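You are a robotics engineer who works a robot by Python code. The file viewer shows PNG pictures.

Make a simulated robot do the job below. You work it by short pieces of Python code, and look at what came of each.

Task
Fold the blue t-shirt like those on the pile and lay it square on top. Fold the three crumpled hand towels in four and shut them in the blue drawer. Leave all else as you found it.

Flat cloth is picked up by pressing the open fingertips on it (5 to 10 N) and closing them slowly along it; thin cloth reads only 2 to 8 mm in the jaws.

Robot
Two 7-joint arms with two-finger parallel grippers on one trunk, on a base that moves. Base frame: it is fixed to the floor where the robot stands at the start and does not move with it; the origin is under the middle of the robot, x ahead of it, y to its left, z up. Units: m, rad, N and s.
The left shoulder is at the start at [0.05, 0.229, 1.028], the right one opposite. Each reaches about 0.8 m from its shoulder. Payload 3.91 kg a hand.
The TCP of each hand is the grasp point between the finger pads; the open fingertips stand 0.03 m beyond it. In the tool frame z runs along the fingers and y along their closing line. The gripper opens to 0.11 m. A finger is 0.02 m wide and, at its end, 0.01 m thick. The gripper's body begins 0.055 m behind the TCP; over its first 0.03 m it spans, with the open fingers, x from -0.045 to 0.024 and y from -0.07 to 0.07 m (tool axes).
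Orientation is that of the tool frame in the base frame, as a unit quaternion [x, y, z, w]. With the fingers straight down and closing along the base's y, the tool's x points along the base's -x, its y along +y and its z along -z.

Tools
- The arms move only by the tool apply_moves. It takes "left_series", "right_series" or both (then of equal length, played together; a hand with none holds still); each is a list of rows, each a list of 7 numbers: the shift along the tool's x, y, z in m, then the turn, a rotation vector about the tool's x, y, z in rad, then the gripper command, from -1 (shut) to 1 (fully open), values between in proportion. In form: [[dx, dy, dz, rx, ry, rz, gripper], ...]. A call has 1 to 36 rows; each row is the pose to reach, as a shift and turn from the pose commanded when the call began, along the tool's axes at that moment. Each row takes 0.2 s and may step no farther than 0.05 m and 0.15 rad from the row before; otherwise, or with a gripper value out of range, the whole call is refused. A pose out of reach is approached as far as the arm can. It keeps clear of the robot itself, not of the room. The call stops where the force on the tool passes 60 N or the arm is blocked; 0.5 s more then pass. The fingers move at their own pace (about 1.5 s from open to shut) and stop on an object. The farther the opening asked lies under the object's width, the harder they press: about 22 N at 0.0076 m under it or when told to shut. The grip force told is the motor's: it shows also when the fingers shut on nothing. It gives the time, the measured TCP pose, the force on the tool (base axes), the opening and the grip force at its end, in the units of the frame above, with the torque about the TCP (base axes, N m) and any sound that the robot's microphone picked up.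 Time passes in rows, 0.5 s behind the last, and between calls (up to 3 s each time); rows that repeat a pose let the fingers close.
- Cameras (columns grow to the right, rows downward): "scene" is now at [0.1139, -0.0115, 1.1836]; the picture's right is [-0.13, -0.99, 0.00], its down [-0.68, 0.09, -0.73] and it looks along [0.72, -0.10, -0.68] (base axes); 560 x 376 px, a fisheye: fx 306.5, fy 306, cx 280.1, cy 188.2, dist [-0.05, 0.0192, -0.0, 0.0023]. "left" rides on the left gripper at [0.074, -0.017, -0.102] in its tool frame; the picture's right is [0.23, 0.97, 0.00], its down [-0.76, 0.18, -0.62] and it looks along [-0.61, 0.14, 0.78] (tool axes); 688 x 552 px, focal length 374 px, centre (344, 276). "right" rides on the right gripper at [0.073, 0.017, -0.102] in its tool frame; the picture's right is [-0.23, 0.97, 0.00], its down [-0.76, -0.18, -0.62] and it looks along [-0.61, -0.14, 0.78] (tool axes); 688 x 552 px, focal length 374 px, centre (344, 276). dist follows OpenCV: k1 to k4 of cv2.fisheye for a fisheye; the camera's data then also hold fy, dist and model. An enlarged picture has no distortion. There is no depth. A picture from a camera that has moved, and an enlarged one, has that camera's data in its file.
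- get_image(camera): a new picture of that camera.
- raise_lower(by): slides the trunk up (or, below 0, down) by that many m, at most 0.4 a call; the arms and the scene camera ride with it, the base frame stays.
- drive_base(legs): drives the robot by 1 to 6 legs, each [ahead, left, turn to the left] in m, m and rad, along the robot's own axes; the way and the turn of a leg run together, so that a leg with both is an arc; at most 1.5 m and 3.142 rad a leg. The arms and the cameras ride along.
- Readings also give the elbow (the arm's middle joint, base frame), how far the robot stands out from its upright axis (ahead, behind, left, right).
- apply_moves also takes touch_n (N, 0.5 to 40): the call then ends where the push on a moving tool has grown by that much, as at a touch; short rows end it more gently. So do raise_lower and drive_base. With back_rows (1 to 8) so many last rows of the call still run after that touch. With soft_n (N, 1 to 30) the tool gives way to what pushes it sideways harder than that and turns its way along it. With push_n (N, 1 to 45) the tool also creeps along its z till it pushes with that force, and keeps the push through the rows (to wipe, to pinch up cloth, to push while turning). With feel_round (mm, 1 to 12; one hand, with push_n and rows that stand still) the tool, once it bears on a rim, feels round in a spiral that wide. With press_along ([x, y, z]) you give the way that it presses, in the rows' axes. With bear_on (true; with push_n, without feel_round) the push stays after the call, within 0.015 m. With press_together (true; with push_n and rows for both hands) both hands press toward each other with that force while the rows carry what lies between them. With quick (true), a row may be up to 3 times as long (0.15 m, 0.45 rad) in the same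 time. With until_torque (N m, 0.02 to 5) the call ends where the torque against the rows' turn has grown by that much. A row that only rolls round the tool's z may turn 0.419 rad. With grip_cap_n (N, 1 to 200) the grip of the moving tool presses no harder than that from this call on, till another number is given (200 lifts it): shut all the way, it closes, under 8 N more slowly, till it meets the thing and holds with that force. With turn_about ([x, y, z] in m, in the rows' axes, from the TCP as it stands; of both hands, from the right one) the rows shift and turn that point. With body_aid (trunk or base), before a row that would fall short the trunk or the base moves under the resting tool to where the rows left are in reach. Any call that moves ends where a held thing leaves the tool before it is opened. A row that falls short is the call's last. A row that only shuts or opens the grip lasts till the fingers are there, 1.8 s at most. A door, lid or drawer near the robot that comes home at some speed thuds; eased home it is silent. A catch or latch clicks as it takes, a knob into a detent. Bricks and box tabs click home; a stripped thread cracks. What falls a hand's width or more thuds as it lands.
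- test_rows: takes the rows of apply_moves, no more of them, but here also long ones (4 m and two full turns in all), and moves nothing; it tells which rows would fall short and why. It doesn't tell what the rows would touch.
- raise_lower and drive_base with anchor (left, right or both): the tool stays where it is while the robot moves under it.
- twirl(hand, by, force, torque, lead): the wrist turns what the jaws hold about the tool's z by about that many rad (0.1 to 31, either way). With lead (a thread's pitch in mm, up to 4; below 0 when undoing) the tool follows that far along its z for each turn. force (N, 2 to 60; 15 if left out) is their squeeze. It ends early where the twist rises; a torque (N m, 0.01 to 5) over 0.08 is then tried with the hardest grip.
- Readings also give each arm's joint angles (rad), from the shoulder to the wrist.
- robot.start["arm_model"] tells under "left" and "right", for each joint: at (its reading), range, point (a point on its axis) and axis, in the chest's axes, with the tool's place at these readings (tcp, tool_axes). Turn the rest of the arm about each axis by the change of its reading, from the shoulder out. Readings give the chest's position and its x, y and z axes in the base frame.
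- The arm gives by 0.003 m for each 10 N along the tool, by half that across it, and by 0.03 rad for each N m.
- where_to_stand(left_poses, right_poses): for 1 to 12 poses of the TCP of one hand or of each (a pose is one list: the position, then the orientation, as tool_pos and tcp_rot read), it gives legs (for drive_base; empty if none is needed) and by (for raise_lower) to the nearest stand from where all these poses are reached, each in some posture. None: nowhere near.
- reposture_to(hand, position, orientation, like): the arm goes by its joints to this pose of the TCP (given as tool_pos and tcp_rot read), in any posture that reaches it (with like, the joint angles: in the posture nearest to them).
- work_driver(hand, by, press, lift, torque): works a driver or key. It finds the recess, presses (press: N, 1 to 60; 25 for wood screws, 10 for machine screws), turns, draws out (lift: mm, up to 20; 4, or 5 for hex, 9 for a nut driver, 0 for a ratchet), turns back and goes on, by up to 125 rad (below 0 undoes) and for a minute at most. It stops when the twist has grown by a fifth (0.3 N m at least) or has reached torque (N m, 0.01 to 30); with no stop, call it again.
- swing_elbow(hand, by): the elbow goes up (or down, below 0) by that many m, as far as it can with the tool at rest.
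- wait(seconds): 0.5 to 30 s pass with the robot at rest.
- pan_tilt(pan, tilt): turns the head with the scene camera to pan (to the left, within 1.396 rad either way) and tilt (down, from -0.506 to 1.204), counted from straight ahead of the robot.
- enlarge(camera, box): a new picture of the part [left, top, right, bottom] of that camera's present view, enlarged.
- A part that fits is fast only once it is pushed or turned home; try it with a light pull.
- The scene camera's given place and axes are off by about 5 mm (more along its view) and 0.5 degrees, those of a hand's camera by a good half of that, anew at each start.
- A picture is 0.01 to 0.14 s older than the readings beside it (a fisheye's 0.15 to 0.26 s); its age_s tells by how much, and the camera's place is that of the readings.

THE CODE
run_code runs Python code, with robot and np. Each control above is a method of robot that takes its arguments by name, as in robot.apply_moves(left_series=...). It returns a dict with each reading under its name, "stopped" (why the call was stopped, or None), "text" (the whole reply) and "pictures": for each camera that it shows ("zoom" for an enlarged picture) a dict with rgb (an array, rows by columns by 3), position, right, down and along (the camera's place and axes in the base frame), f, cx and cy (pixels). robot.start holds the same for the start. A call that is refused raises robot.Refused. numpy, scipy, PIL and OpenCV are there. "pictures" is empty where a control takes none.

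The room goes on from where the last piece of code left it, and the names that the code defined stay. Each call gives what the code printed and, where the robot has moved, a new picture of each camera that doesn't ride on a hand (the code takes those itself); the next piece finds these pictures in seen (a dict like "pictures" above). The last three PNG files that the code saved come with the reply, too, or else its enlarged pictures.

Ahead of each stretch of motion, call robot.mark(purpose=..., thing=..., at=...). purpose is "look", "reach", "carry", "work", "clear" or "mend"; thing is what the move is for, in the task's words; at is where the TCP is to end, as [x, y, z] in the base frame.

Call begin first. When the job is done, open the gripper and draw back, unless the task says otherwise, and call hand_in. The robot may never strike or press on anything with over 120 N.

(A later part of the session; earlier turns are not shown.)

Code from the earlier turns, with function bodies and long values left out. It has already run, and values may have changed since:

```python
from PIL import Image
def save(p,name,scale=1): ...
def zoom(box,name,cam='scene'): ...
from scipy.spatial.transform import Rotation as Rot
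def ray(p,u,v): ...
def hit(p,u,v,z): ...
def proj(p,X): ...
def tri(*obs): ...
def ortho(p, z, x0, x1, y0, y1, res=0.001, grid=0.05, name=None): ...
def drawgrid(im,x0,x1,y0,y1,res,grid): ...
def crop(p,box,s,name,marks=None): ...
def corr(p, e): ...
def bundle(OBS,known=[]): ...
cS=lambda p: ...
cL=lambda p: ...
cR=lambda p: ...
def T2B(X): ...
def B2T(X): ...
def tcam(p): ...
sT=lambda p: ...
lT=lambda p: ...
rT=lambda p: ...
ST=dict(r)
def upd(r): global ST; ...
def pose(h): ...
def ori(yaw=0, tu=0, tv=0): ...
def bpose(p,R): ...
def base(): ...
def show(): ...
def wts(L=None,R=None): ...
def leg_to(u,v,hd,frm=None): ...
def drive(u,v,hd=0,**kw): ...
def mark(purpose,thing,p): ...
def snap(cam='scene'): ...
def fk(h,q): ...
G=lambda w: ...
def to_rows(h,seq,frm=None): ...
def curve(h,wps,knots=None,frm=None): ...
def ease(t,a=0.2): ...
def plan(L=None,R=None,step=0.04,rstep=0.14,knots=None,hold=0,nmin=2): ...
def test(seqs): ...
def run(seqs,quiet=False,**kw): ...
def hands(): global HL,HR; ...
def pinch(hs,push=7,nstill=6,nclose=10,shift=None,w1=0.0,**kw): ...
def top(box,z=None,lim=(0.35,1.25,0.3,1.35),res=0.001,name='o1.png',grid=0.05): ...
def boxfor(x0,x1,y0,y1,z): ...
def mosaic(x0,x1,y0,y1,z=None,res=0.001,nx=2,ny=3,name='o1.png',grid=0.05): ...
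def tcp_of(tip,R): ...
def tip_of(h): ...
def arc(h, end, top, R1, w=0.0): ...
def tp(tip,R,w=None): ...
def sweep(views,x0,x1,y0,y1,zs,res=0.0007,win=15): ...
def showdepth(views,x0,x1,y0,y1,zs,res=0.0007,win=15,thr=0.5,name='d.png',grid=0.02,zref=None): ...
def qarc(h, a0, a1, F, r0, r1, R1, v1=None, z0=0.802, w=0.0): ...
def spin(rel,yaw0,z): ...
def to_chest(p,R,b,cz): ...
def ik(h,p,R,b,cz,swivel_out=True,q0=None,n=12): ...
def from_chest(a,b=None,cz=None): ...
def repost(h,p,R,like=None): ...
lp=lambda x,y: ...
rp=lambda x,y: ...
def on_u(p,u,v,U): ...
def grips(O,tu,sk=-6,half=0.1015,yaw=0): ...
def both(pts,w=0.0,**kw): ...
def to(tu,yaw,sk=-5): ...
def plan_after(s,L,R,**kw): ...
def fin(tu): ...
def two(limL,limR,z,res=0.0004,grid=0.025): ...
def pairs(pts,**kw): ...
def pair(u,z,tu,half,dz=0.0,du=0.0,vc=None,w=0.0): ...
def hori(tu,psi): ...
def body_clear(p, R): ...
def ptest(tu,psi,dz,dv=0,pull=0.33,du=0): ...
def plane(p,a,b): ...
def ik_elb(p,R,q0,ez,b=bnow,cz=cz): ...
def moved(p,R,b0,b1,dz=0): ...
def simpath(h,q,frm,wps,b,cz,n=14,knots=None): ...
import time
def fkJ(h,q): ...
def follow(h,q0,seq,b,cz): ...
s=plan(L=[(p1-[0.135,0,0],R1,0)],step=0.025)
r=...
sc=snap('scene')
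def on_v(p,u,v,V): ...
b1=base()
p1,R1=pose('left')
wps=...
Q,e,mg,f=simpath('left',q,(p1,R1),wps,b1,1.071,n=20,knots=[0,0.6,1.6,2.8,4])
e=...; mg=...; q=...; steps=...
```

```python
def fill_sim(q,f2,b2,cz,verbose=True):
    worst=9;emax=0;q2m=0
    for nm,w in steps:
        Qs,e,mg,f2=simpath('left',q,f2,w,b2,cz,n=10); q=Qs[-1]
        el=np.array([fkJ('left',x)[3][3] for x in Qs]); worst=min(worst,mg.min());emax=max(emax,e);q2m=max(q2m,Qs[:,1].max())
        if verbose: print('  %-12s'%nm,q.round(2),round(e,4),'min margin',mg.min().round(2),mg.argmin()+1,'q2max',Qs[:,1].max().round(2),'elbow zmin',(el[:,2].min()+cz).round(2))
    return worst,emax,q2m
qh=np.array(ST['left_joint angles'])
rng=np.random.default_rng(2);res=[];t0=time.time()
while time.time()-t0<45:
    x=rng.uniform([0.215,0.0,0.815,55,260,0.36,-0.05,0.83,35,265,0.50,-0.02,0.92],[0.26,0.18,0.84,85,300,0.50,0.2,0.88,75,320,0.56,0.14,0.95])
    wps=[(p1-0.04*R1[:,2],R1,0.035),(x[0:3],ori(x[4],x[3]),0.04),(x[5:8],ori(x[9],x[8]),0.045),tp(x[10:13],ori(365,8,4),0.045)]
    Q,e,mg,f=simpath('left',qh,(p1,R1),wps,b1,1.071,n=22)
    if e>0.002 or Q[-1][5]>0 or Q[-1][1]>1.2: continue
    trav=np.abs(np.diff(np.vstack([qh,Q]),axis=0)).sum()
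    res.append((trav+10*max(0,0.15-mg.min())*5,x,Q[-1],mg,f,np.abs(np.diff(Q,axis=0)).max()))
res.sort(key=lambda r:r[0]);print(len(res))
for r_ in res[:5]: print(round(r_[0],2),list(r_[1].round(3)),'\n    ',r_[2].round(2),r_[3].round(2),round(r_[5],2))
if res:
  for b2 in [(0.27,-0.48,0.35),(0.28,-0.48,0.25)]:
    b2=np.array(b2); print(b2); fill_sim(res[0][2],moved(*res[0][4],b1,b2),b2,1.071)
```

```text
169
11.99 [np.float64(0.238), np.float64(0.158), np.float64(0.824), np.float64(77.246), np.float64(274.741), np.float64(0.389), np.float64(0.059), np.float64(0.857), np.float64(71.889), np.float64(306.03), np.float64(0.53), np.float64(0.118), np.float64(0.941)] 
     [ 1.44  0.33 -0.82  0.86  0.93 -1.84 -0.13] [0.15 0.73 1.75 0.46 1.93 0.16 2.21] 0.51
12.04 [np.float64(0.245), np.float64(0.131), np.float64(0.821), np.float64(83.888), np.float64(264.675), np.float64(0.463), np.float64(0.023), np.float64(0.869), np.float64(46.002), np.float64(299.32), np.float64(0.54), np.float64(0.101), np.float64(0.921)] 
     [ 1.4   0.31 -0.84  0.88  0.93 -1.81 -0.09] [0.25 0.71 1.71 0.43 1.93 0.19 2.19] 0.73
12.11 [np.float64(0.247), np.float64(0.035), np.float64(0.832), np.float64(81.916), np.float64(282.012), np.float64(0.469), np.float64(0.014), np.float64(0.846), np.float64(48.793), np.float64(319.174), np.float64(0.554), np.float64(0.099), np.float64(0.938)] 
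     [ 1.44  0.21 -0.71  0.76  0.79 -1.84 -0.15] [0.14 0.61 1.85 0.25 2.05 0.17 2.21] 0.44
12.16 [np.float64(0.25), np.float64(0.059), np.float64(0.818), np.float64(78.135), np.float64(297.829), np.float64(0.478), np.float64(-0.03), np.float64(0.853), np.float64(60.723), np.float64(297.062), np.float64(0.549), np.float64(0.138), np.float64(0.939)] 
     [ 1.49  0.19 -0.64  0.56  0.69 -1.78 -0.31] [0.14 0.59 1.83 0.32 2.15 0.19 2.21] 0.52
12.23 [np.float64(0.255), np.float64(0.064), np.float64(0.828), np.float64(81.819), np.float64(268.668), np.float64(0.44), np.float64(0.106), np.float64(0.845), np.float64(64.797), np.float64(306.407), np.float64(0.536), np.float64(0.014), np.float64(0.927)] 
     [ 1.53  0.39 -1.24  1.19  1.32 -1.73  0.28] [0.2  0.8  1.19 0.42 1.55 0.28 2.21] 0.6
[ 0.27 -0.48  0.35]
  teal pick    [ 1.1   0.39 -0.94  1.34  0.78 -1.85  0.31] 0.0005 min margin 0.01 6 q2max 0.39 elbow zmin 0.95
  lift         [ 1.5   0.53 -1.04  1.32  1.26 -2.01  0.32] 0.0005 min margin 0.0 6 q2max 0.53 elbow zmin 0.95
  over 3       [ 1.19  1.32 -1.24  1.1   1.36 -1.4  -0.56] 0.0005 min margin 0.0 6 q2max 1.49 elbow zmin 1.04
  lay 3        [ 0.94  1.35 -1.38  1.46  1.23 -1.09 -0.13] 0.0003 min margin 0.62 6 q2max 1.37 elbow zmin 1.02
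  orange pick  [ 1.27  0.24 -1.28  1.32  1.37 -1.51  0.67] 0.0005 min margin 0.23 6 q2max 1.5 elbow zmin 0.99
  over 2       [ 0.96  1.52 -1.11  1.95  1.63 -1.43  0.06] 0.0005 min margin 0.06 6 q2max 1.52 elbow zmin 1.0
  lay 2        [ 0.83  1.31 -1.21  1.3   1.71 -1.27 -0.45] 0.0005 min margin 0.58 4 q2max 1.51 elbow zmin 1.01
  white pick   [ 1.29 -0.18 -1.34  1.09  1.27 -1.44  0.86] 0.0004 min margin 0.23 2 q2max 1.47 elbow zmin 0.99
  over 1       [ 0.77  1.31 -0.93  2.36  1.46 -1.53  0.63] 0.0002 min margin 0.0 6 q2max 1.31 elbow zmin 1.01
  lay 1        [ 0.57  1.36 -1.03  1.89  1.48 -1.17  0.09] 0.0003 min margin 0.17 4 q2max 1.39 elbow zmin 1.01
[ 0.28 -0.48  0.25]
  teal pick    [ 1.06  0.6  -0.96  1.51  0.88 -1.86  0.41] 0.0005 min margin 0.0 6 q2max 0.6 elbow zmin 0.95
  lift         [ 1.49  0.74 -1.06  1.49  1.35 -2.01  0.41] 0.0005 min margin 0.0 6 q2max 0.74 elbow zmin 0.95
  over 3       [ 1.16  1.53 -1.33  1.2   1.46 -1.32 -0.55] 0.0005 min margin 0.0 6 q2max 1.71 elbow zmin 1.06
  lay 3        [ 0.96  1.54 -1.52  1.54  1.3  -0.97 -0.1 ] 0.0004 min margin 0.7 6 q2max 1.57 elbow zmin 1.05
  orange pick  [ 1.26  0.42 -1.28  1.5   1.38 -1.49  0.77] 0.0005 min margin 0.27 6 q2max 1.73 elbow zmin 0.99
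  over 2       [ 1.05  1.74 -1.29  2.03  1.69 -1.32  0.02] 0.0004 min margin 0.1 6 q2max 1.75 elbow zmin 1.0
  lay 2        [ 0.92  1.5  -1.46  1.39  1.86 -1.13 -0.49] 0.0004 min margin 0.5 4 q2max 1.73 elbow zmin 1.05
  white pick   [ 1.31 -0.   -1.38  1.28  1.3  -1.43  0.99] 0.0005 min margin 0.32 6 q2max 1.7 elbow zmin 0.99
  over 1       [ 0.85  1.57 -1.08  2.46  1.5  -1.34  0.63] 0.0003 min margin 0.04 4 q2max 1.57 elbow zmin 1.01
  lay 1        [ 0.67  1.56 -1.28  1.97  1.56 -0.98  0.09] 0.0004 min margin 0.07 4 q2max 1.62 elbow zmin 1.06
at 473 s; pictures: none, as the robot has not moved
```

```python
DZT=0.085;cz2=1.071+DZT
Qa,e,mg,fa=simpath('left',qh,(p1,R1),[(p1-0.04*R1[:,2],R1,0.035)],b1,1.071,n=3); fa=(fa[0]+[0,0,DZT],fa[1]); print(fa[0])
rng=np.random.default_rng(3);res=[];t0=time.time()
while time.time()-t0<30:
    x=rng.uniform([0.28,0.0,0.83,55,265,0.40,-0.02,0.85,30,275,0.50,0.0,0.92],[0.33,0.10,0.85,72,290,0.50,0.14,0.90,60,330,0.56,0.14,0.95])
    wps=[(x[0:3],ori(x[4],x[3]),0.04),(x[5:8],ori(x[9],x[8]),0.045),tp(x[10:13],ori(371,8,8),0.045)]
    Q,e,mg,f=simpath('left',Qa[-1],fa,wps,b1,cz2,n=20)
    if e>0.002 or Q[-1][5]>0 or Q[-1][1]>1.2: continue
    trav=np.abs(np.diff(np.vstack([qh,Q]),axis=0)).sum()
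    res.append((trav+10*max(0,0.25-mg.min())*5+3*np.abs(np.diff(Q,axis=0)).max(),x,Q[-1],mg,f,np.abs(np.diff(Q,axis=0)).max()))
res.sort(key=lambda r:r[0]);print(len(res))
for r_ in res[:4]: print(round(r_[0],2),[float(v) for v in r_[1].round(3)],'\n    ',r_[2].round(2),r_[3].round(2),round(r_[5],2))
for b2 in [(0.27,-0.48,0.35),(0.27,-0.48,0.42)]:
    b2=np.array(b2); f2=moved(*res[0][4],b1,b2); print(b2,f2[0].round(3)); fill_sim(res[0][2],f2,b2,cz2)
```

```text
[0.21825511 0.05543862 0.81553332]
2017
9.89 [0.316, 0.015, 0.835, 66.065, 274.999, 0.464, -0.014, 0.874, 42.697, 321.702, 0.55, 0.104, 0.931] 
     [ 1.21  0.23 -0.66  0.9   0.62 -1.74 -0.03] [0.3  0.63 1.88 0.43 2.17 0.27 2.22] 0.24
9.91 [0.305, 0.047, 0.833, 71.778, 279.973, 0.443, 0.027, 0.868, 44.845, 326.2, 0.545, 0.119, 0.94] 
     [ 1.28  0.29 -0.8   0.87  0.78 -1.7  -0.02] [0.31 0.69 1.77 0.51 2.04 0.31 2.22] 0.2
9.94 [0.3, 0.057, 0.836, 68.47, 280.244, 0.405, 0.071, 0.872, 57.92, 327.496, 0.504, 0.108, 0.939] 
     [ 1.23  0.48 -0.92  1.18  0.95 -1.73  0.14] [0.3  0.88 1.65 0.52 1.92 0.27 2.22] 0.22
9.96 [0.281, 0.05, 0.839, 71.1, 279.857, 0.47, -0.01, 0.889, 58.951, 320.929, 0.553, 0.109, 0.934] 
     [ 1.23  0.22 -0.67  0.86  0.63 -1.72 -0.05] [0.3  0.62 1.88 0.48 2.23 0.29 2.22] 0.29
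[ 0.27 -0.48  0.35] [ 0.811 -0.06   0.96 ]
  teal pick    [ 0.87  0.29 -0.77  1.24  0.51 -1.75  0.19] 0.0004 min margin 0.08 6 q2max 0.3 elbow zmin 0.97
  lift         [ 1.19  0.48 -0.81  1.39  0.98 -2.01  0.26] 0.0012 min margin 0.0 6 q2max 0.48 elbow zmin 0.97
  over 3       [ 0.76  1.18 -0.81  0.99  1.19 -1.31 -0.61] 0.0005 min margin 0.0 6 q2max 1.47 elbow zmin 1.07
  lay 3        [ 0.48  1.14 -0.9   1.25  1.05 -1.05 -0.21] 0.0005 min margin 0.71 6 q2max 1.19 elbow zmin 1.03
  orange pick  [ 0.97  0.15 -1.04  1.23  1.03 -1.54  0.52] 0.0004 min margin 0.17 6 q2max 1.44 elbow zmin 0.99
  over 2       [ 0.4   1.39 -0.73  1.86  1.46 -1.31  0.03] 0.0005 min margin 0.0 6 q2max 1.42 elbow zmin 1.0
  lay 2        [ 0.47  1.07 -0.77  1.07  1.48 -1.28 -0.56] 0.0004 min margin 0.67 4 q2max 1.39 elbow zmin 1.02
  white pick   [ 1.02 -0.24 -1.17  0.98  0.93 -1.43  0.71] 0.0005 min margin 0.17 2 q2max 1.41 elbow zmin 1.0
  over 1       [ 0.45  1.21 -0.86  2.25  1.2  -1.42  0.56] 0.0005 min margin 0.0 6 q2max 1.21 elbow zmin 1.02
  lay 1        [ 0.34  1.17 -0.9   1.69  1.34 -1.11  0.01] 0.0005 min margin 0.28 4 q2max 1.24 elbow zmin 1.03
[ 0.27 -0.48  0.42] [ 0.781 -0.023  0.96 ]
  teal pick    [ 0.92  0.2  -0.81  1.14  0.5  -1.71  0.16] 0.0004 min margin 0.11 6 q2max 0.23 elbow zmin 0.98
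  lift         [ 1.2   0.36 -0.8   1.3   0.9  -2.01  0.2 ] 0.0016 min margin 0.0 6 q2max 0.36 elbow zmin 0.98
  over 3       [ 0.87  1.05 -0.84  0.91  1.12 -1.34 -0.64] 0.0005 min margin 0.0 6 q2max 1.31 elbow zmin 1.06
  lay 3        [ 0.57  1.03 -0.92  1.19  0.99 -1.1  -0.26] 0.0005 min margin 0.67 6 q2max 1.07 elbow zmin 1.02
  orange pick  [ 1.    0.05 -1.07  1.12  1.03 -1.52  0.47] 0.0005 min margin 0.16 6 q2max 1.29 elbow zmin 1.0
  over 2       [ 0.5   1.25 -0.74  1.81  1.38 -1.43  0.01] 0.0004 min margin 0.0 6 q2max 1.27 elbow zmin 1.01
  lay 2        [ 0.58  0.96 -0.79  1.01  1.39 -1.34 -0.57] 0.0004 min margin 0.58 6 q2max 1.24 elbow zmin 1.0
  white pick   [ 1.04 -0.34 -1.18  0.85  0.94 -1.4   0.65] 0.0004 min margin 0.06 2 q2max 1.25 elbow zmin 1.0
  over 1       [ 0.54  1.1  -0.91  2.2   1.18 -1.49  0.52] 0.0005 min margin 0.0 6 q2max 1.1 elbow zmin 1.03
  lay 1        [ 0.43  1.07 -0.93  1.64  1.3  -1.19 -0.01] 0.0005 min margin 0.33 4 q2max 1.13 elbow zmin 1.01
at 473 s; pictures: none, as the robot has not moved
```

```python
mark('clear','blue drawer',p1-0.04*R1[:,2]+[0,0,DZT])
s={'left':[(p1,R1,0.035)]*2+[(p1-d*R1[:,2],R1,0.035) for d in (0.008,0.022,0.035,0.04)]}
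r=run(s)
upd(robot.raise_lower(by=DZT))
x=res[2][1]; b=base(); c,s_=np.cos(b[2]),np.sin(b[2])
pr=np.array([b[0]+0.37*c+0.44*s_,b[1]+0.37*s_-0.44*c,1.06]); Rr=Rot.from_euler('z',b[2]).as_matrix()@ori(-270,10)
prr,Rrr=pose('right')
wps=[(x[0:3],ori(x[4],x[3]),0.04),(x[5:8],ori(x[9],x[8]),0.045),tp(x[10:13],ori(371,8,8),0.045)]
s=plan(L=wps,R=curve('right',[(pr,Rr,0.04)]),step=0.045)
o=test(s)
if 'every row is in reach' in o['text']:
    mark('reach','teal hand towel',[0.745,-0.10,0.91])
    r=run(s)
    if not r['stopped']:
        hands(); HLd=HL
        drive(0.27,-0.48,0.35)
        sc=snap('scene'); Image.fromarray(sc['rgb']).resize((1120,752),Image.BICUBIC).save('sc.png')
        HL=snap('left'); ortho(HL,0.81,0.58,0.92,-0.22,0.1,res=0.0005,grid=0.025,name='o1.png')
```

```text
t 475.9 stopped None base [ 0.099 -0.419  0.55 ] chest z 1.071 out [0.43, 0.3, 0.58, 0.58]
left [0.2149 0.0557 0.7315] z [ 0.91  0.   -0.41] y [0.41 0.   0.91] F [-0.8 -2.8 -0.2] w 0.0349 g 0.0 elb [-0.201 -0.003  0.977] q [-0.91  1.14  0.16  2.    0.05  0.2  -0.78]
right [ 0.5817 -0.4739  0.9948] z [ 0.15  0.09 -0.99] y [-0.73 -0.66 -0.17] F [ 0.2 -0.1  0.2] w 0.0384 g 0.0 elb [ 0.492 -0.782  1.146] q [ 2.31  1.23 -2.    2.14  1.78 -1.56 -0.88]
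  > left joints allow a turn about the tool's z of: [3.316, -4.887]
test: 20 rows; every row is in reach
t 482.0 stopped None base [ 0.099 -0.419  0.55 ] chest z 1.1568 out [0.65, 0.3, 0.43, 0.6]
left [0.4995 0.1013 0.9691] z [ 0.14  0.14 -0.98] y [-0.2   0.97  0.11] F [-0.7 -0.6 -0.2] w 0.0462 g 0.1 elb [0.184 0.053 1.073] q [ 1.23  0.48 -0.92  1.2   0.95 -1.74  0.14]
right [ 0.6438 -0.6012  1.0616] z [ 0.15  0.09 -0.98] y [-0.84 -0.52 -0.17] F [ 0.   0.2 -0.1] w 0.0384 g 0.2 elb [ 0.438 -0.844  1.162] q [ 2.27  1.58 -1.96  1.98  1.62 -1.7  -1.16]
  > left joints allow a turn about the tool's z of: [3.142, -3.665]
  > right joints allow a turn about the tool's z of: [4.014, -1.745]
t 484.1 stopped None base [ 0.271 -0.477  0.348] chest z 1.157 out [0.65, 0.3, 0.43, 0.6]
left [ 0.7659 -0.0483  0.9685] z [ 0.17  0.11 -0.98] y [0.   0.99 0.11] F [-0.7 -0.2 -0.1] w 0.0462 g 0.1 elb [ 0.447 -0.032  1.073] q [ 1.23  0.48 -0.92  1.2   0.95 -1.73  0.14]
right [ 0.7674 -0.7655  1.0614] z [ 0.16  0.06 -0.98] y [-0.92 -0.34 -0.17] F [ 0.2  0.3 -0.2] w 0.0384 g 0.0 elb [ 0.517 -0.963  1.162] q [ 2.27  1.58 -1.96  1.98  1.62 -1.7  -1.16]
at 484 s; pictures: scene, hands.png, sc.png, o1.png
```

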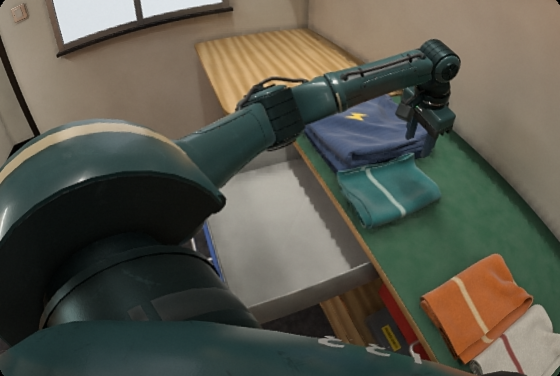

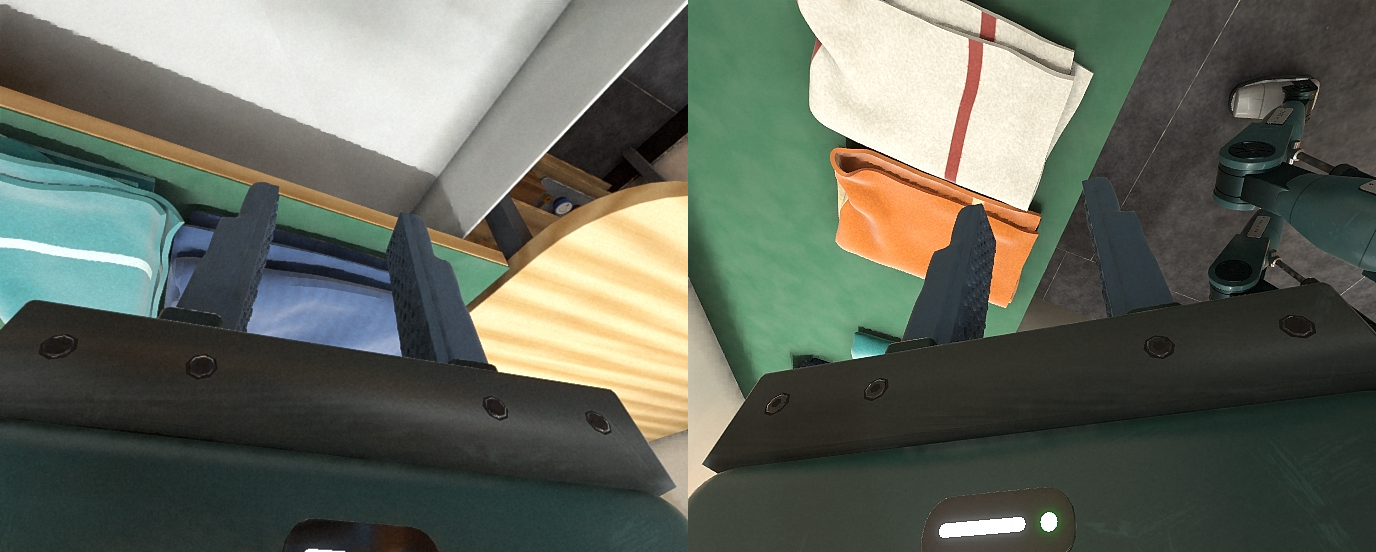

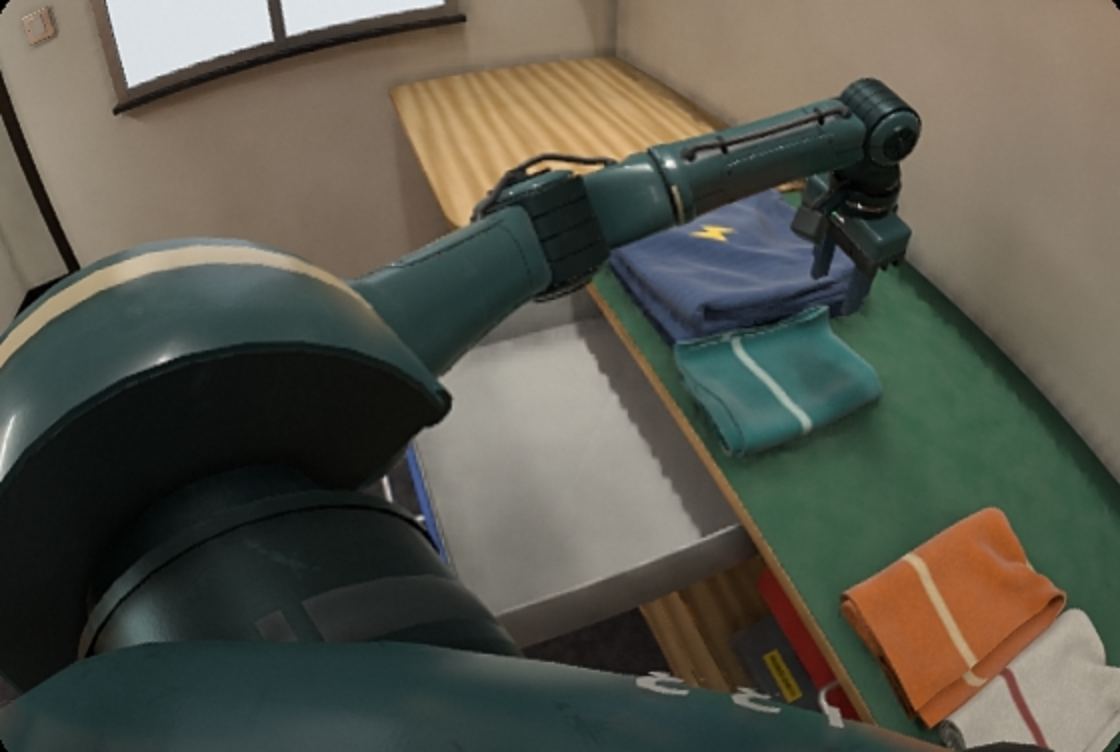

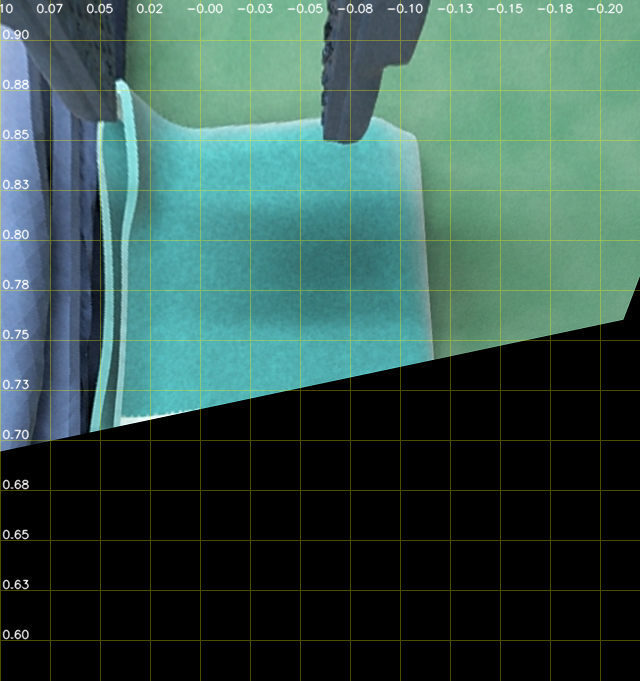

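```python
RP=ori(360,6,12); GP=np.array([0.741,-0.0995])
mark('reach','teal hand towel',[*GP,0.838])
s=plan(L=[tp([GP[0],GP[1]-0.004,0.865],RP,0.046),tp([*GP,0.814],RP,0.046)],step=0.03)
o=test(s)
if 'every row is in reach' in o['text']:
    r=run(s,quiet=True)
    r=pinch(['left'],push=7,nstill=5,nclose=8,shift={'left':[0,0.012,0.001]})
    HL=snap('left'); save(HL,'hl.png')
    z=zoom([320,100,460,240],'z1.png')
```

```text
test: 8 rows; every row is in reach
t 489.4 stopped None base [ 0.272 -0.477  0.348] chest z 1.1567 out [0.61, 0.3, 0.42, 0.6]
left [ 0.7405 -0.095   0.8418] z [ 0.12  0.2  -0.97] y [-0.    0.98  0.2 ] F [ 2.5 -4.4  9.3] w 0.0118 g 20.9 elb [ 0.43 -0.05  1.01] q [ 1.    0.45 -1.03  1.3   0.78 -1.61  0.31]
right [ 0.7673 -0.7665  1.0614] z [ 0.16  0.06 -0.98] y [-0.92 -0.34 -0.17] F [ 0.1  0.2 -0.1] w 0.0384 g 0.0 elb [ 0.517 -0.963  1.162] q [ 2.27  1.58 -1.96  1.98  1.62 -1.7  -1.16]
  > left joints allow a turn about the tool's z of: [3.491, -3.491]
z1.png (560, 560, 3) {'position': array([ 0.2179, -0.462 ,  1.3086]), 'right': array([ 8.099e-01, -5.866e-01,  1.000e-04]), 'down': array([-0.42 , -0.58 , -0.698]), 'along': array([ 0.4095,  0.5653, -0.7161]), 'f': 975.5, 'cx': -128.3, 'cy': 351.9, 'age_s': 0.226}
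at 489 s; pictures: scene, hl.png, z1.png
```

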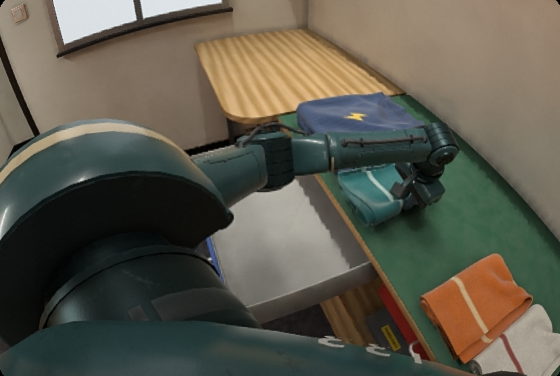

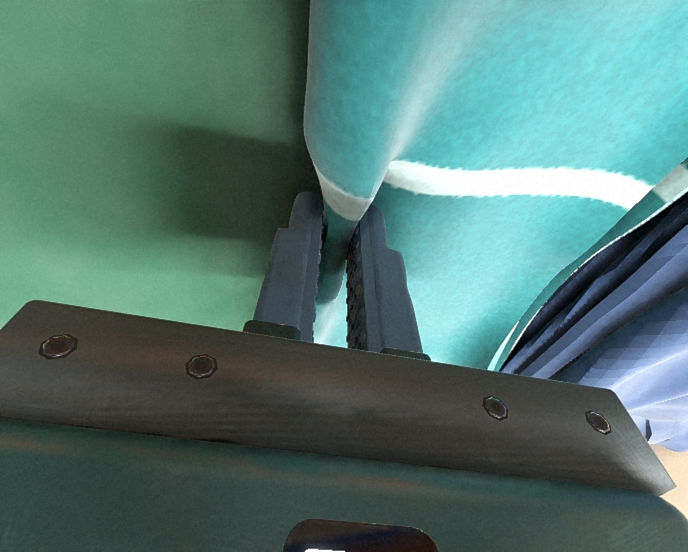

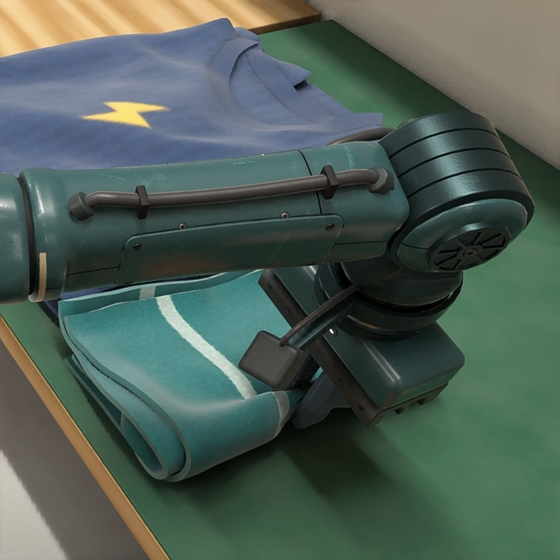

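```python
t0=tip_of('left')
mark('carry','teal hand towel',[0.462,0.19,0.71])
s=plan(L=[tp(t0+[0,-0.004,0.05],ori(360,7,9),0),tp([0.735,-0.085,0.975],ori(360,8,3),0)],step=0.03)
o=test(s)
if 'every row is in reach' in o['text']:
    r=run(s)
    HL=snap('left'); save(HL,'hl.png')
    z=zoom([330,70,480,230],'z1.png')
    HR=snap('right')
```

```text
test: 7 rows; every row is in reach
t 491.2 stopped None base [ 0.272 -0.477  0.348] chest z 1.1563 out [0.61, 0.3, 0.45, 0.6]
left [ 0.7309 -0.0842  0.9996] z [ 0.12  0.06 -0.99] y [-0.01  1.    0.06] F [-0.7 -0.3 -0.8] w 0.0106 g 17.7 elb [ 0.437 -0.018  1.083] q [ 1.25  0.55 -0.95  1.4   1.1  -1.85  0.32]
right [ 0.7676 -0.7658  1.0615] z [ 0.16  0.06 -0.98] y [-0.92 -0.34 -0.17] F [ 0.2  0.4 -0.2] w 0.0384 g 0.1 elb [ 0.517 -0.963  1.161] q [ 2.27  1.58 -1.96  1.98  1.62 -1.7  -1.16]
  > left joints allow a turn about the tool's z of: [3.316, -2.793]
z1.png (560, 560, 3) {'position': array([ 0.2187, -0.4612,  1.308 ]), 'right': array([ 0.8099, -0.5866,  0.    ]), 'down': array([-0.4205, -0.5805, -0.6972]), 'along': array([ 0.409 ,  0.5647, -0.7168]), 'f': 825.2, 'cx': -136.6, 'cy': 417.9, 'age_s': 0.228}
at 492 s; pictures: scene, hl.png, z1.png
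```

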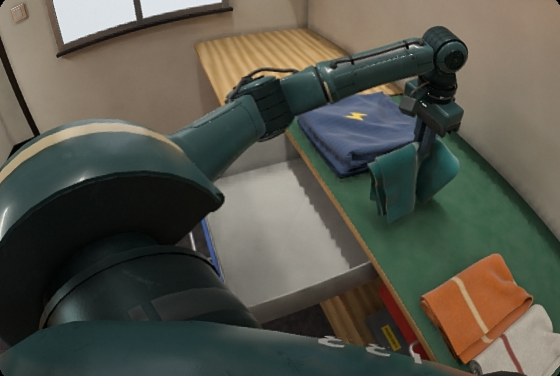

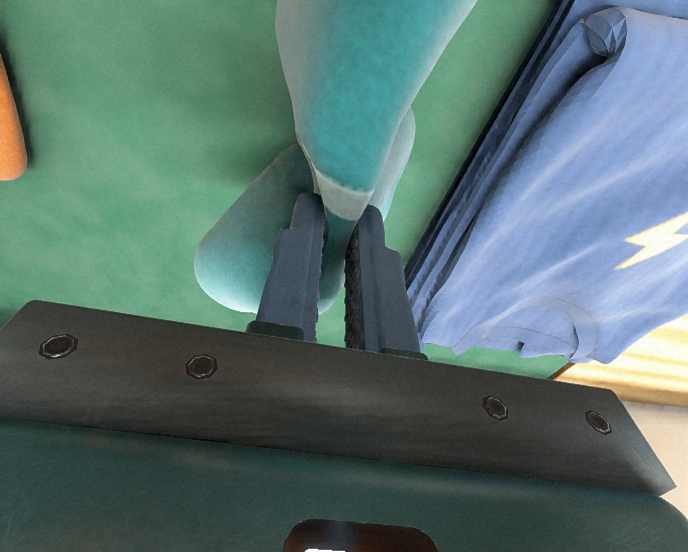

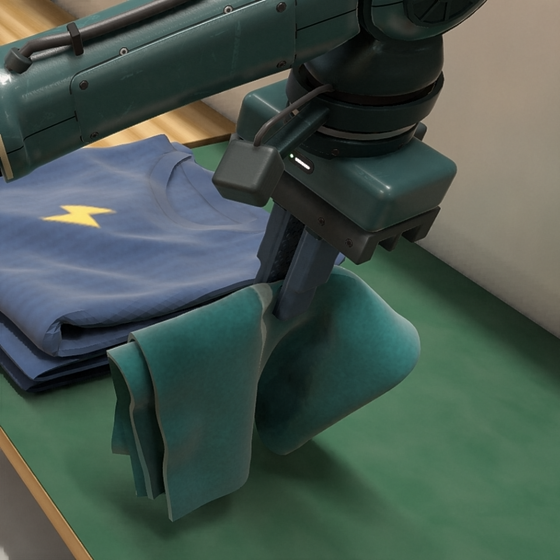

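```python
zz=sT(z)
for nm,px in dict(near_low=(172,520),near_low2=(247,480),near_back=(113,450),spine_near=(135,333),far_low=(275,455),far_end=(420,350),tip=(290,315)).items():
    print(nm,[on_v(zz,*px,V) for V in (-0.06,-0.085,-0.11)])
save(HR,'hr.png'); print(tip_of('left'))
```

```text
near_low [array([ 0.7528, -0.06  ,  0.6969]), array([ 0.7204, -0.085 ,  0.7429]), array([ 0.6881, -0.11  ,  0.7889])]
near_low2 [array([ 0.8274, -0.06  ,  0.7217]), array([ 0.7895, -0.085 ,  0.7658]), array([ 0.7515, -0.11  ,  0.81  ])]
near_back [array([ 0.6562, -0.06  ,  0.832 ]), array([ 0.6312, -0.085 ,  0.8678]), array([ 0.6061, -0.11  ,  0.9037])]
spine_near [array([ 0.6435, -0.06  ,  0.9533]), array([ 0.6194, -0.085 ,  0.98  ]), array([ 0.5953, -0.11  ,  1.0068])]
far_low [array([ 0.8479, -0.06  ,  0.7479]), array([ 0.8085, -0.085 ,  0.7901]), array([ 0.769 , -0.11  ,  0.8323])]
far_end [array([ 0.9644, -0.06  ,  0.8365]), array([ 0.9161, -0.085 ,  0.872 ]), array([ 0.8679, -0.11  ,  0.9075])]
tip [array([ 0.7835, -0.06  ,  0.9277]), array([ 0.7489, -0.085 ,  0.9563]), array([ 0.7142, -0.11  ,  0.985 ])]
[ 0.73457769 -0.0824004   0.96988006]
at 492 s; pictures: hr.png
```

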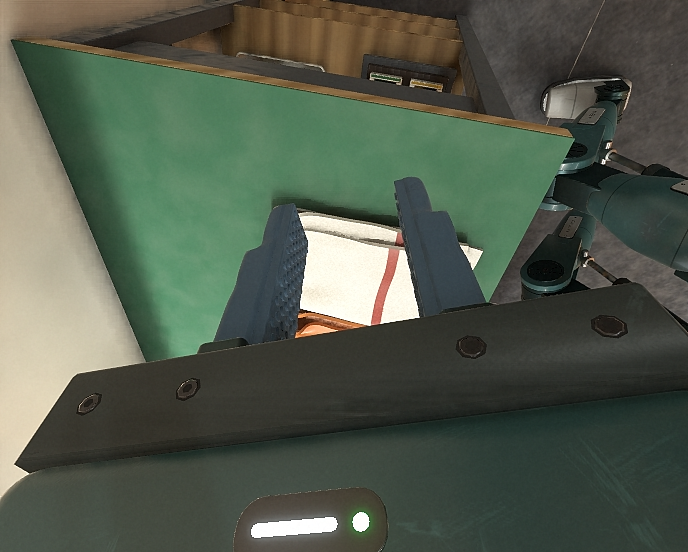

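```python
UD=0.457
wps=[tp([0.52,-0.05,0.975],ori(360,6,4),0),tp([UD,0.12,0.935],ori(360,2,8),0),tp([UD,0.235,0.855],ori(360,0,13),0),tp([UD,0.29,0.822],ori(360,0,16),0)]
Q,e,mg,f=simpath('left',ST['left_joint angles'],pose('left'),wps,base(),1.157,n=16); print(Q[-1].round(2),e,mg.round(2),Q[:,1].max())
s=plan(L=wps,step=0.04)
o=test(s)
o2=test(plan_after(s,[tp([UD,0.275,0.782],ori(360,0,16),0),tp([UD,0.165,0.67],ori(360,0,14),0)],None))
if 'every row is in reach' in o['text'] and 'every row is in reach' in o2['text']:
    r=run(s)
    HL=snap('left'); save(HL,'hl.png')
    z=zoom([190,100,350,260],'z1.png')
```

```text
[ 0.71  1.27 -0.81  1.14  1.14 -1.27 -0.5 ] 0.00033047065227231887 [1.73 0.98 1.63 0.31 1.39 0.07 2.48] 1.5884350168071013
test: 23 rows; every row is in reach
test: 30 rows; every row is in reach
t 498.6 stopped None base [ 0.272 -0.477  0.348] chest z 1.1565 out [0.48, 0.3, 0.7, 0.6]
left [0.4587 0.2815 0.8488] z [ 0.01  0.27 -0.96] y [0.01 0.96 0.27] F [-0.9 -0.2 -0.9] w 0.0106 g 17.9 elb [0.219 0.057 1.094] q [ 0.83  1.28 -0.99  1.12  1.21 -1.22 -0.5 ]
right [ 0.7675 -0.7658  1.0616] z [ 0.16  0.06 -0.98] y [-0.92 -0.34 -0.17] F [-0.1  0.1 -0.4] w 0.0384 g 0.0 elb [ 0.517 -0.963  1.161] q [ 2.27  1.58 -1.96  1.98  1.62 -1.7  -1.16]
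  > left joints allow a turn about the tool's z of: [2.443, -3.491]
z1.png (560, 560, 3) {'position': array([ 0.2186, -0.4612,  1.3081]), 'right': array([ 0.8099, -0.5866,  0.    ]), 'down': array([-0.4205, -0.5806, -0.6972]), 'along': array([ 0.409 ,  0.5647, -0.7169]), 'f': 1006.0, 'cx': 316.9, 'cy': 309.9, 'age_s': 0.209}
at 499 s; pictures: scene, hl.png, z1.png
```

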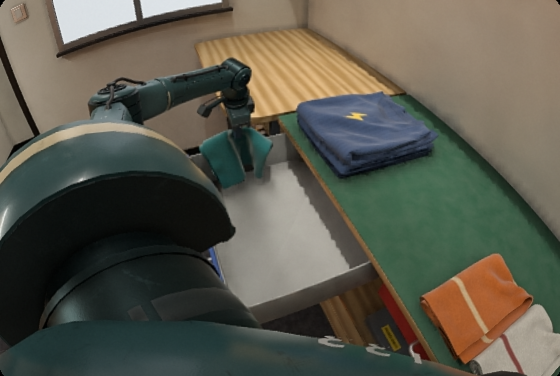

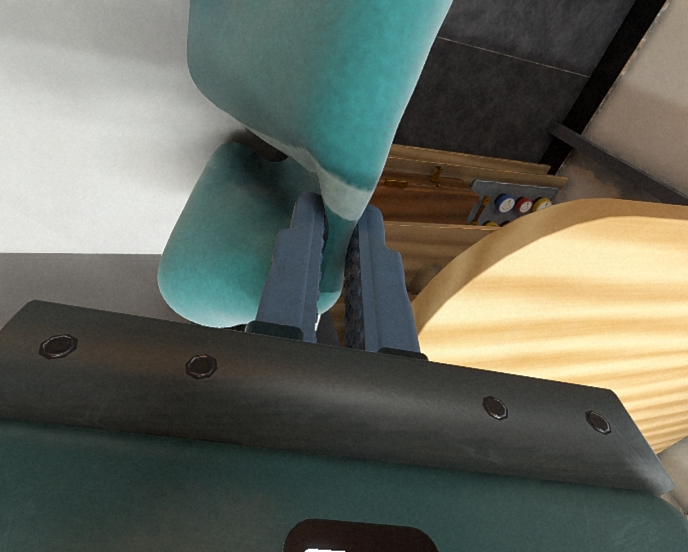

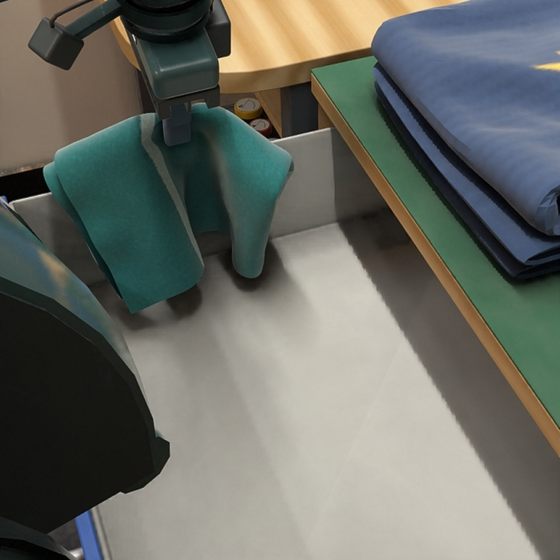

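```python
mark('carry','teal hand towel',[UD,0.11,0.71])
wps=[tp([UD,0.262,0.790],ori(360,0,16),0),tp([UD,0.20,0.748],ori(360,0,18),0),tp([UD,0.145,0.705],ori(360,0,20),0),tp([UD,0.10,0.686],ori(360,0,20),0)]
s=plan(L=wps,step=0.022)
o=test(s)
if 'every row is in reach' in o['text']:
    r=run(s)
    HL=snap('left'); save(HL,'hl.png')
    z=zoom([190,120,350,280],'z1.png')
```

```text
test: 14 rows; every row is in reach
t 502.4 stopped None base [ 0.272 -0.477  0.348] chest z 1.1564 out [0.42, 0.3, 0.58, 0.6]
left [0.4577 0.0907 0.7138] z [-0.    0.34 -0.94] y [-0.    0.94  0.34] F [-1.   0.2 -0.5] w 0.0106 g 17.6 elb [0.207 0.046 1.057] q [ 0.55  1.23 -1.2   1.68  0.77 -1.11  0.35]
right [ 0.7676 -0.7658  1.0615] z [ 0.16  0.06 -0.98] y [-0.92 -0.34 -0.17] F [ 0.   0.  -0.6] w 0.0384 g 0.2 elb [ 0.517 -0.963  1.161] q [ 2.27  1.58 -1.96  1.98  1.62 -1.7  -1.16]
  > left joints allow a turn about the tool's z of: [3.491, -2.793]
z1.png (560, 560, 3) {'position': array([ 0.2186, -0.4612,  1.3081]), 'right': array([ 0.8099, -0.5866,  0.    ]), 'down': array([-0.4205, -0.5806, -0.6973]), 'along': array([ 0.409 ,  0.5647, -0.7168]), 'f': 1005.1, 'cx': 317.1, 'cy': 236.0, 'age_s': 0.219}
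at 503 s; pictures: scene, hl.png, z1.png
```

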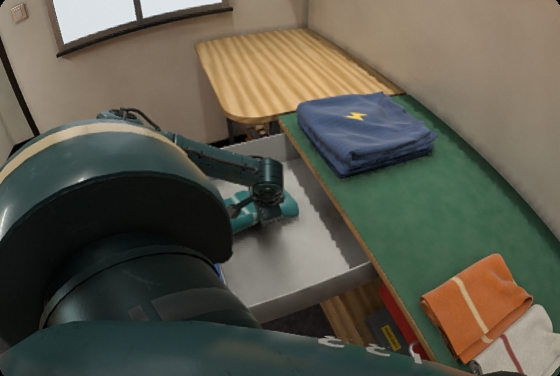

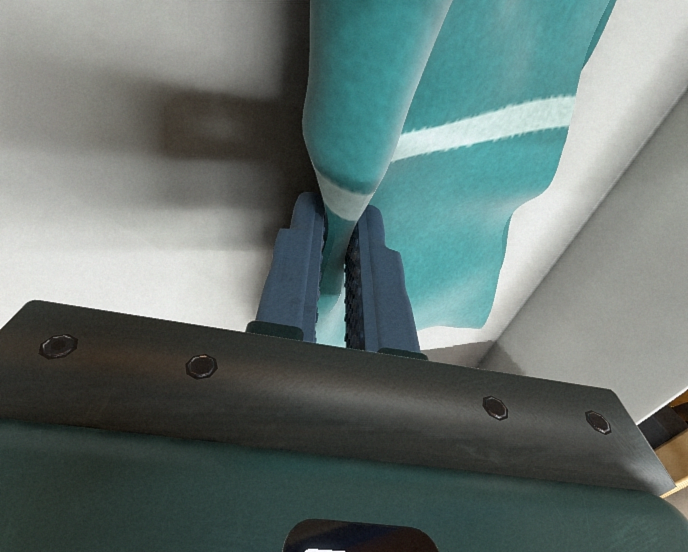

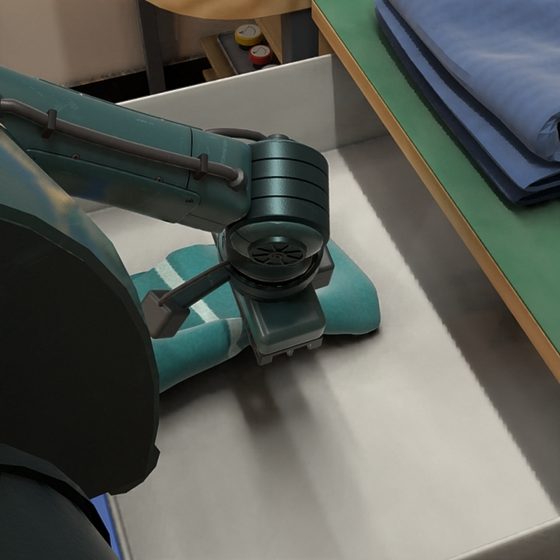

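```python
a=ortho(HL,0.668,0.32,0.62,0.02,0.34,res=0.0005,grid=0.025,name='o1.png')
zs=sT(z); b_=ortho(zs,0.66,0.30,0.64,-0.18,0.34,res=0.0006,grid=0.05,name='o2.png')
print('floor-wall line', [on_v(HL,*px,0.318) for px in [(500,335),(680,100)]])
```

```text
floor-wall line [array([0.6011, 0.318 , 0.65  ]), array([0.3895, 0.318 , 0.6556])]
at 503 s; pictures: o1.png, o2.png
```

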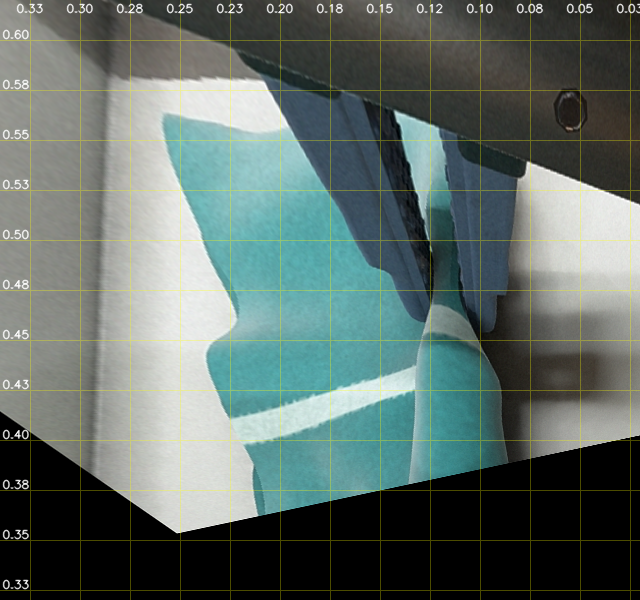

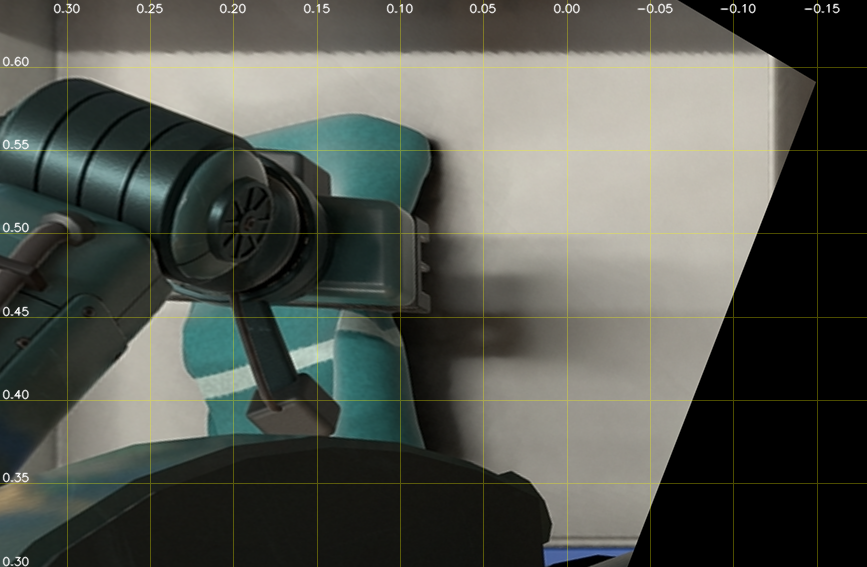

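```python
mark('carry','teal hand towel',[UD+0.003,-0.115,0.72])
wps=[tp([UD+0.002,0.0,0.686],ori(360,0,10),0),tp([UD+0.004,-0.07,0.688],ori(360,0,-3),0),tp([UD+0.004,-0.118,0.690],ori(360,0,-10),0)]
Q,e,mg,f=simpath('left',ST['left_joint angles'],pose('left'),wps,base(),1.157,n=10); print(Q[-1].round(2),e,mg.round(2),Q[:,1].max())
s=plan(L=wps,step=0.03)
o=test(s)
if 'every row is in reach' in o['text']:
    r=run(s)
    HL=snap('left'); save(HL,'hl.png')
    a=ortho(HL,0.668,0.32,0.62,-0.2,0.12,res=0.0005,grid=0.025,name='o1.png')
    z=zoom([200,160,380,340],'z1.png')
```

```text
[ 0.49  1.15 -1.18  1.96  1.1  -1.09  0.44] 0.0004196208571736748 [1.64 1.33 1.37 0.55 1.76 0.84 2.54] 1.2321075309127485
test: 9 rows; every row is in reach
t 504.9 stopped None base [ 0.272 -0.477  0.348] chest z 1.1559 out [0.42, 0.3, 0.57, 0.6]
left [ 0.4611 -0.1132  0.7188] z [ 0.   -0.17 -0.99] y [-0.01  0.99 -0.17] F [-0.5  0.3 -0.6] w 0.0102 g 17.2 elb [0.215 0.038 1.033] q [ 0.5   1.15 -1.19  1.96  1.1  -1.1   0.44]
right [ 0.7676 -0.7659  1.0615] z [ 0.16  0.06 -0.98] y [-0.92 -0.34 -0.17] F [ 0.  -0.1 -0.4] w 0.0384 g 0.0 elb [ 0.517 -0.963  1.161] q [ 2.27  1.58 -1.96  1.98  1.62 -1.7  -1.16]
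  > left joints allow a turn about the tool's z of: [3.491, -2.618]
z1.png (560, 560, 3) {'position': array([ 0.2186, -0.4612,  1.3075]), 'right': array([ 0.8099, -0.5866,  0.    ]), 'down': array([-0.4205, -0.5805, -0.6973]), 'along': array([ 0.409 ,  0.5647, -0.7168]), 'f': 828.5, 'cx': 246.7, 'cy': 81.4, 'age_s': 0.228}
at 505 s; pictures: scene, hl.png, o1.png, z1.png
```

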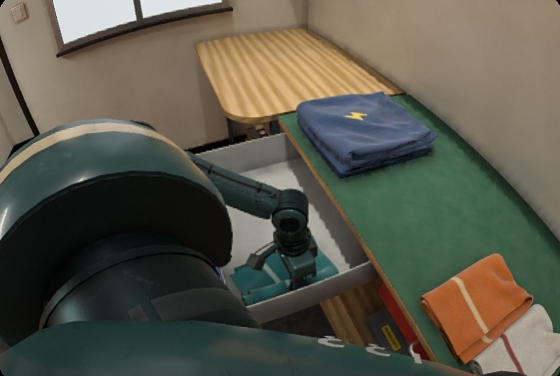

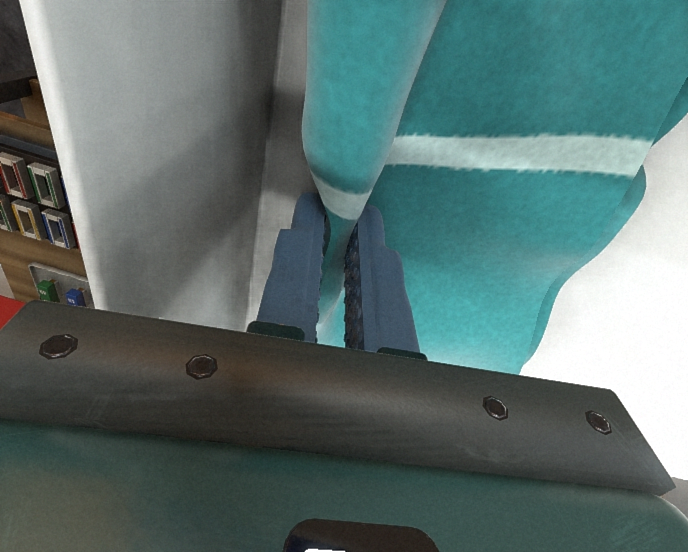

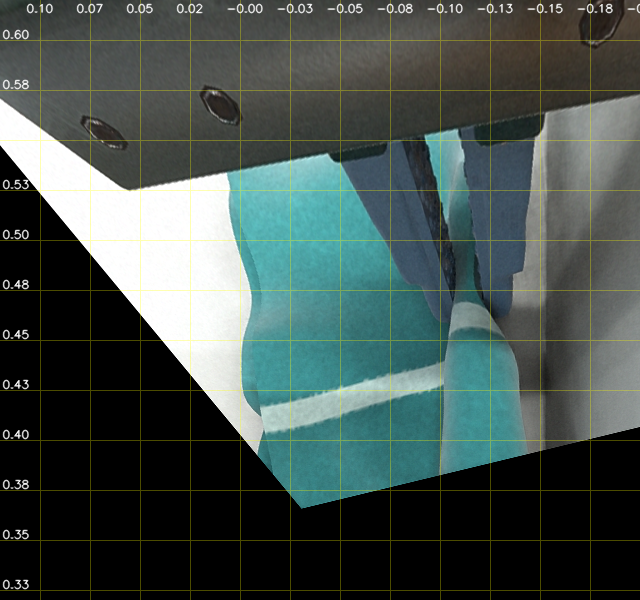

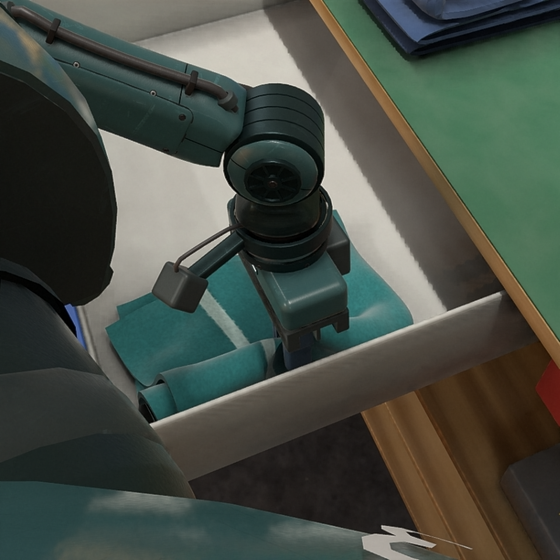

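```python
t0=tip_of('left');R0=pose('left')[1]
mark('clear','teal hand towel',[0.46,-0.11,0.83])
s={'left':[tp(t0+[0,0.001*k,0.002*k],R0,0.034) for k in (1,2,3)]}
RO=ori(360,6,-12); GO=np.array([0.757,-0.316])
s=plan_after(s,[tp(t0+[0,0.006,0.10],ori(360,0,-9),0.036),tp([0.56,-0.18,0.89],ori(360,6,-8),0.046),tp([0.72,-0.295,0.895],ori(360,7,-11),0.046),tp([*GO,0.868],RO,0.046)],None,step=0.045)
o=test(s)
if 'every row is in reach' in o['text']:
    mark('reach','orange hand towel',[*GO,0.897])
    r=run(s)
    HL=snap('left')
    a=ortho(HL,0.81,0.66,0.92,-0.48,-0.22,res=0.0005,grid=0.025,name='o1.png')
    z=zoom([200,160,380,340],'z1.png')
    b_=ortho(sT(z),0.665,0.30,0.64,-0.18,0.2,res=0.0005,grid=0.05,name='o2.png')
```

```text
test: 20 rows; every row is in reach
t 509.5 stopped None base [ 0.272 -0.477  0.348] chest z 1.1574 out [0.56, 0.3, 0.34, 0.6]
left [ 0.7542 -0.3103  0.8963] z [ 0.1  -0.2  -0.97] y [ 0.01  0.98 -0.2 ] F [-0.7 -0.1 -0.1] w 0.0444 g 0.1 elb [ 0.487 -0.109  1.032] q [ 1.12  0.2  -1.13  1.34  1.16 -1.57  0.65]
right [ 0.7676 -0.7658  1.0615] z [ 0.16  0.06 -0.98] y [-0.92 -0.34 -0.17] F [ 0.4  0.  -0.1] w 0.0384 g 0.1 elb [ 0.517 -0.963  1.162] q [ 2.27  1.58 -1.96  1.98  1.62 -1.7  -1.16]
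  > left joints allow a turn about the tool's z of: [3.665, -2.793]
z1.png (560, 560, 3) {'position': array([ 0.2186, -0.4612,  1.3091]), 'right': array([ 0.8099, -0.5866,  0.    ]), 'down': array([-0.4205, -0.5805, -0.6973]), 'along': array([ 0.409 ,  0.5647, -0.7168]), 'f': 828.5, 'cx': 246.7, 'cy': 81.4, 'age_s': 0.229}
at 509 s; pictures: scene, o1.png, z1.png, o2.png
```

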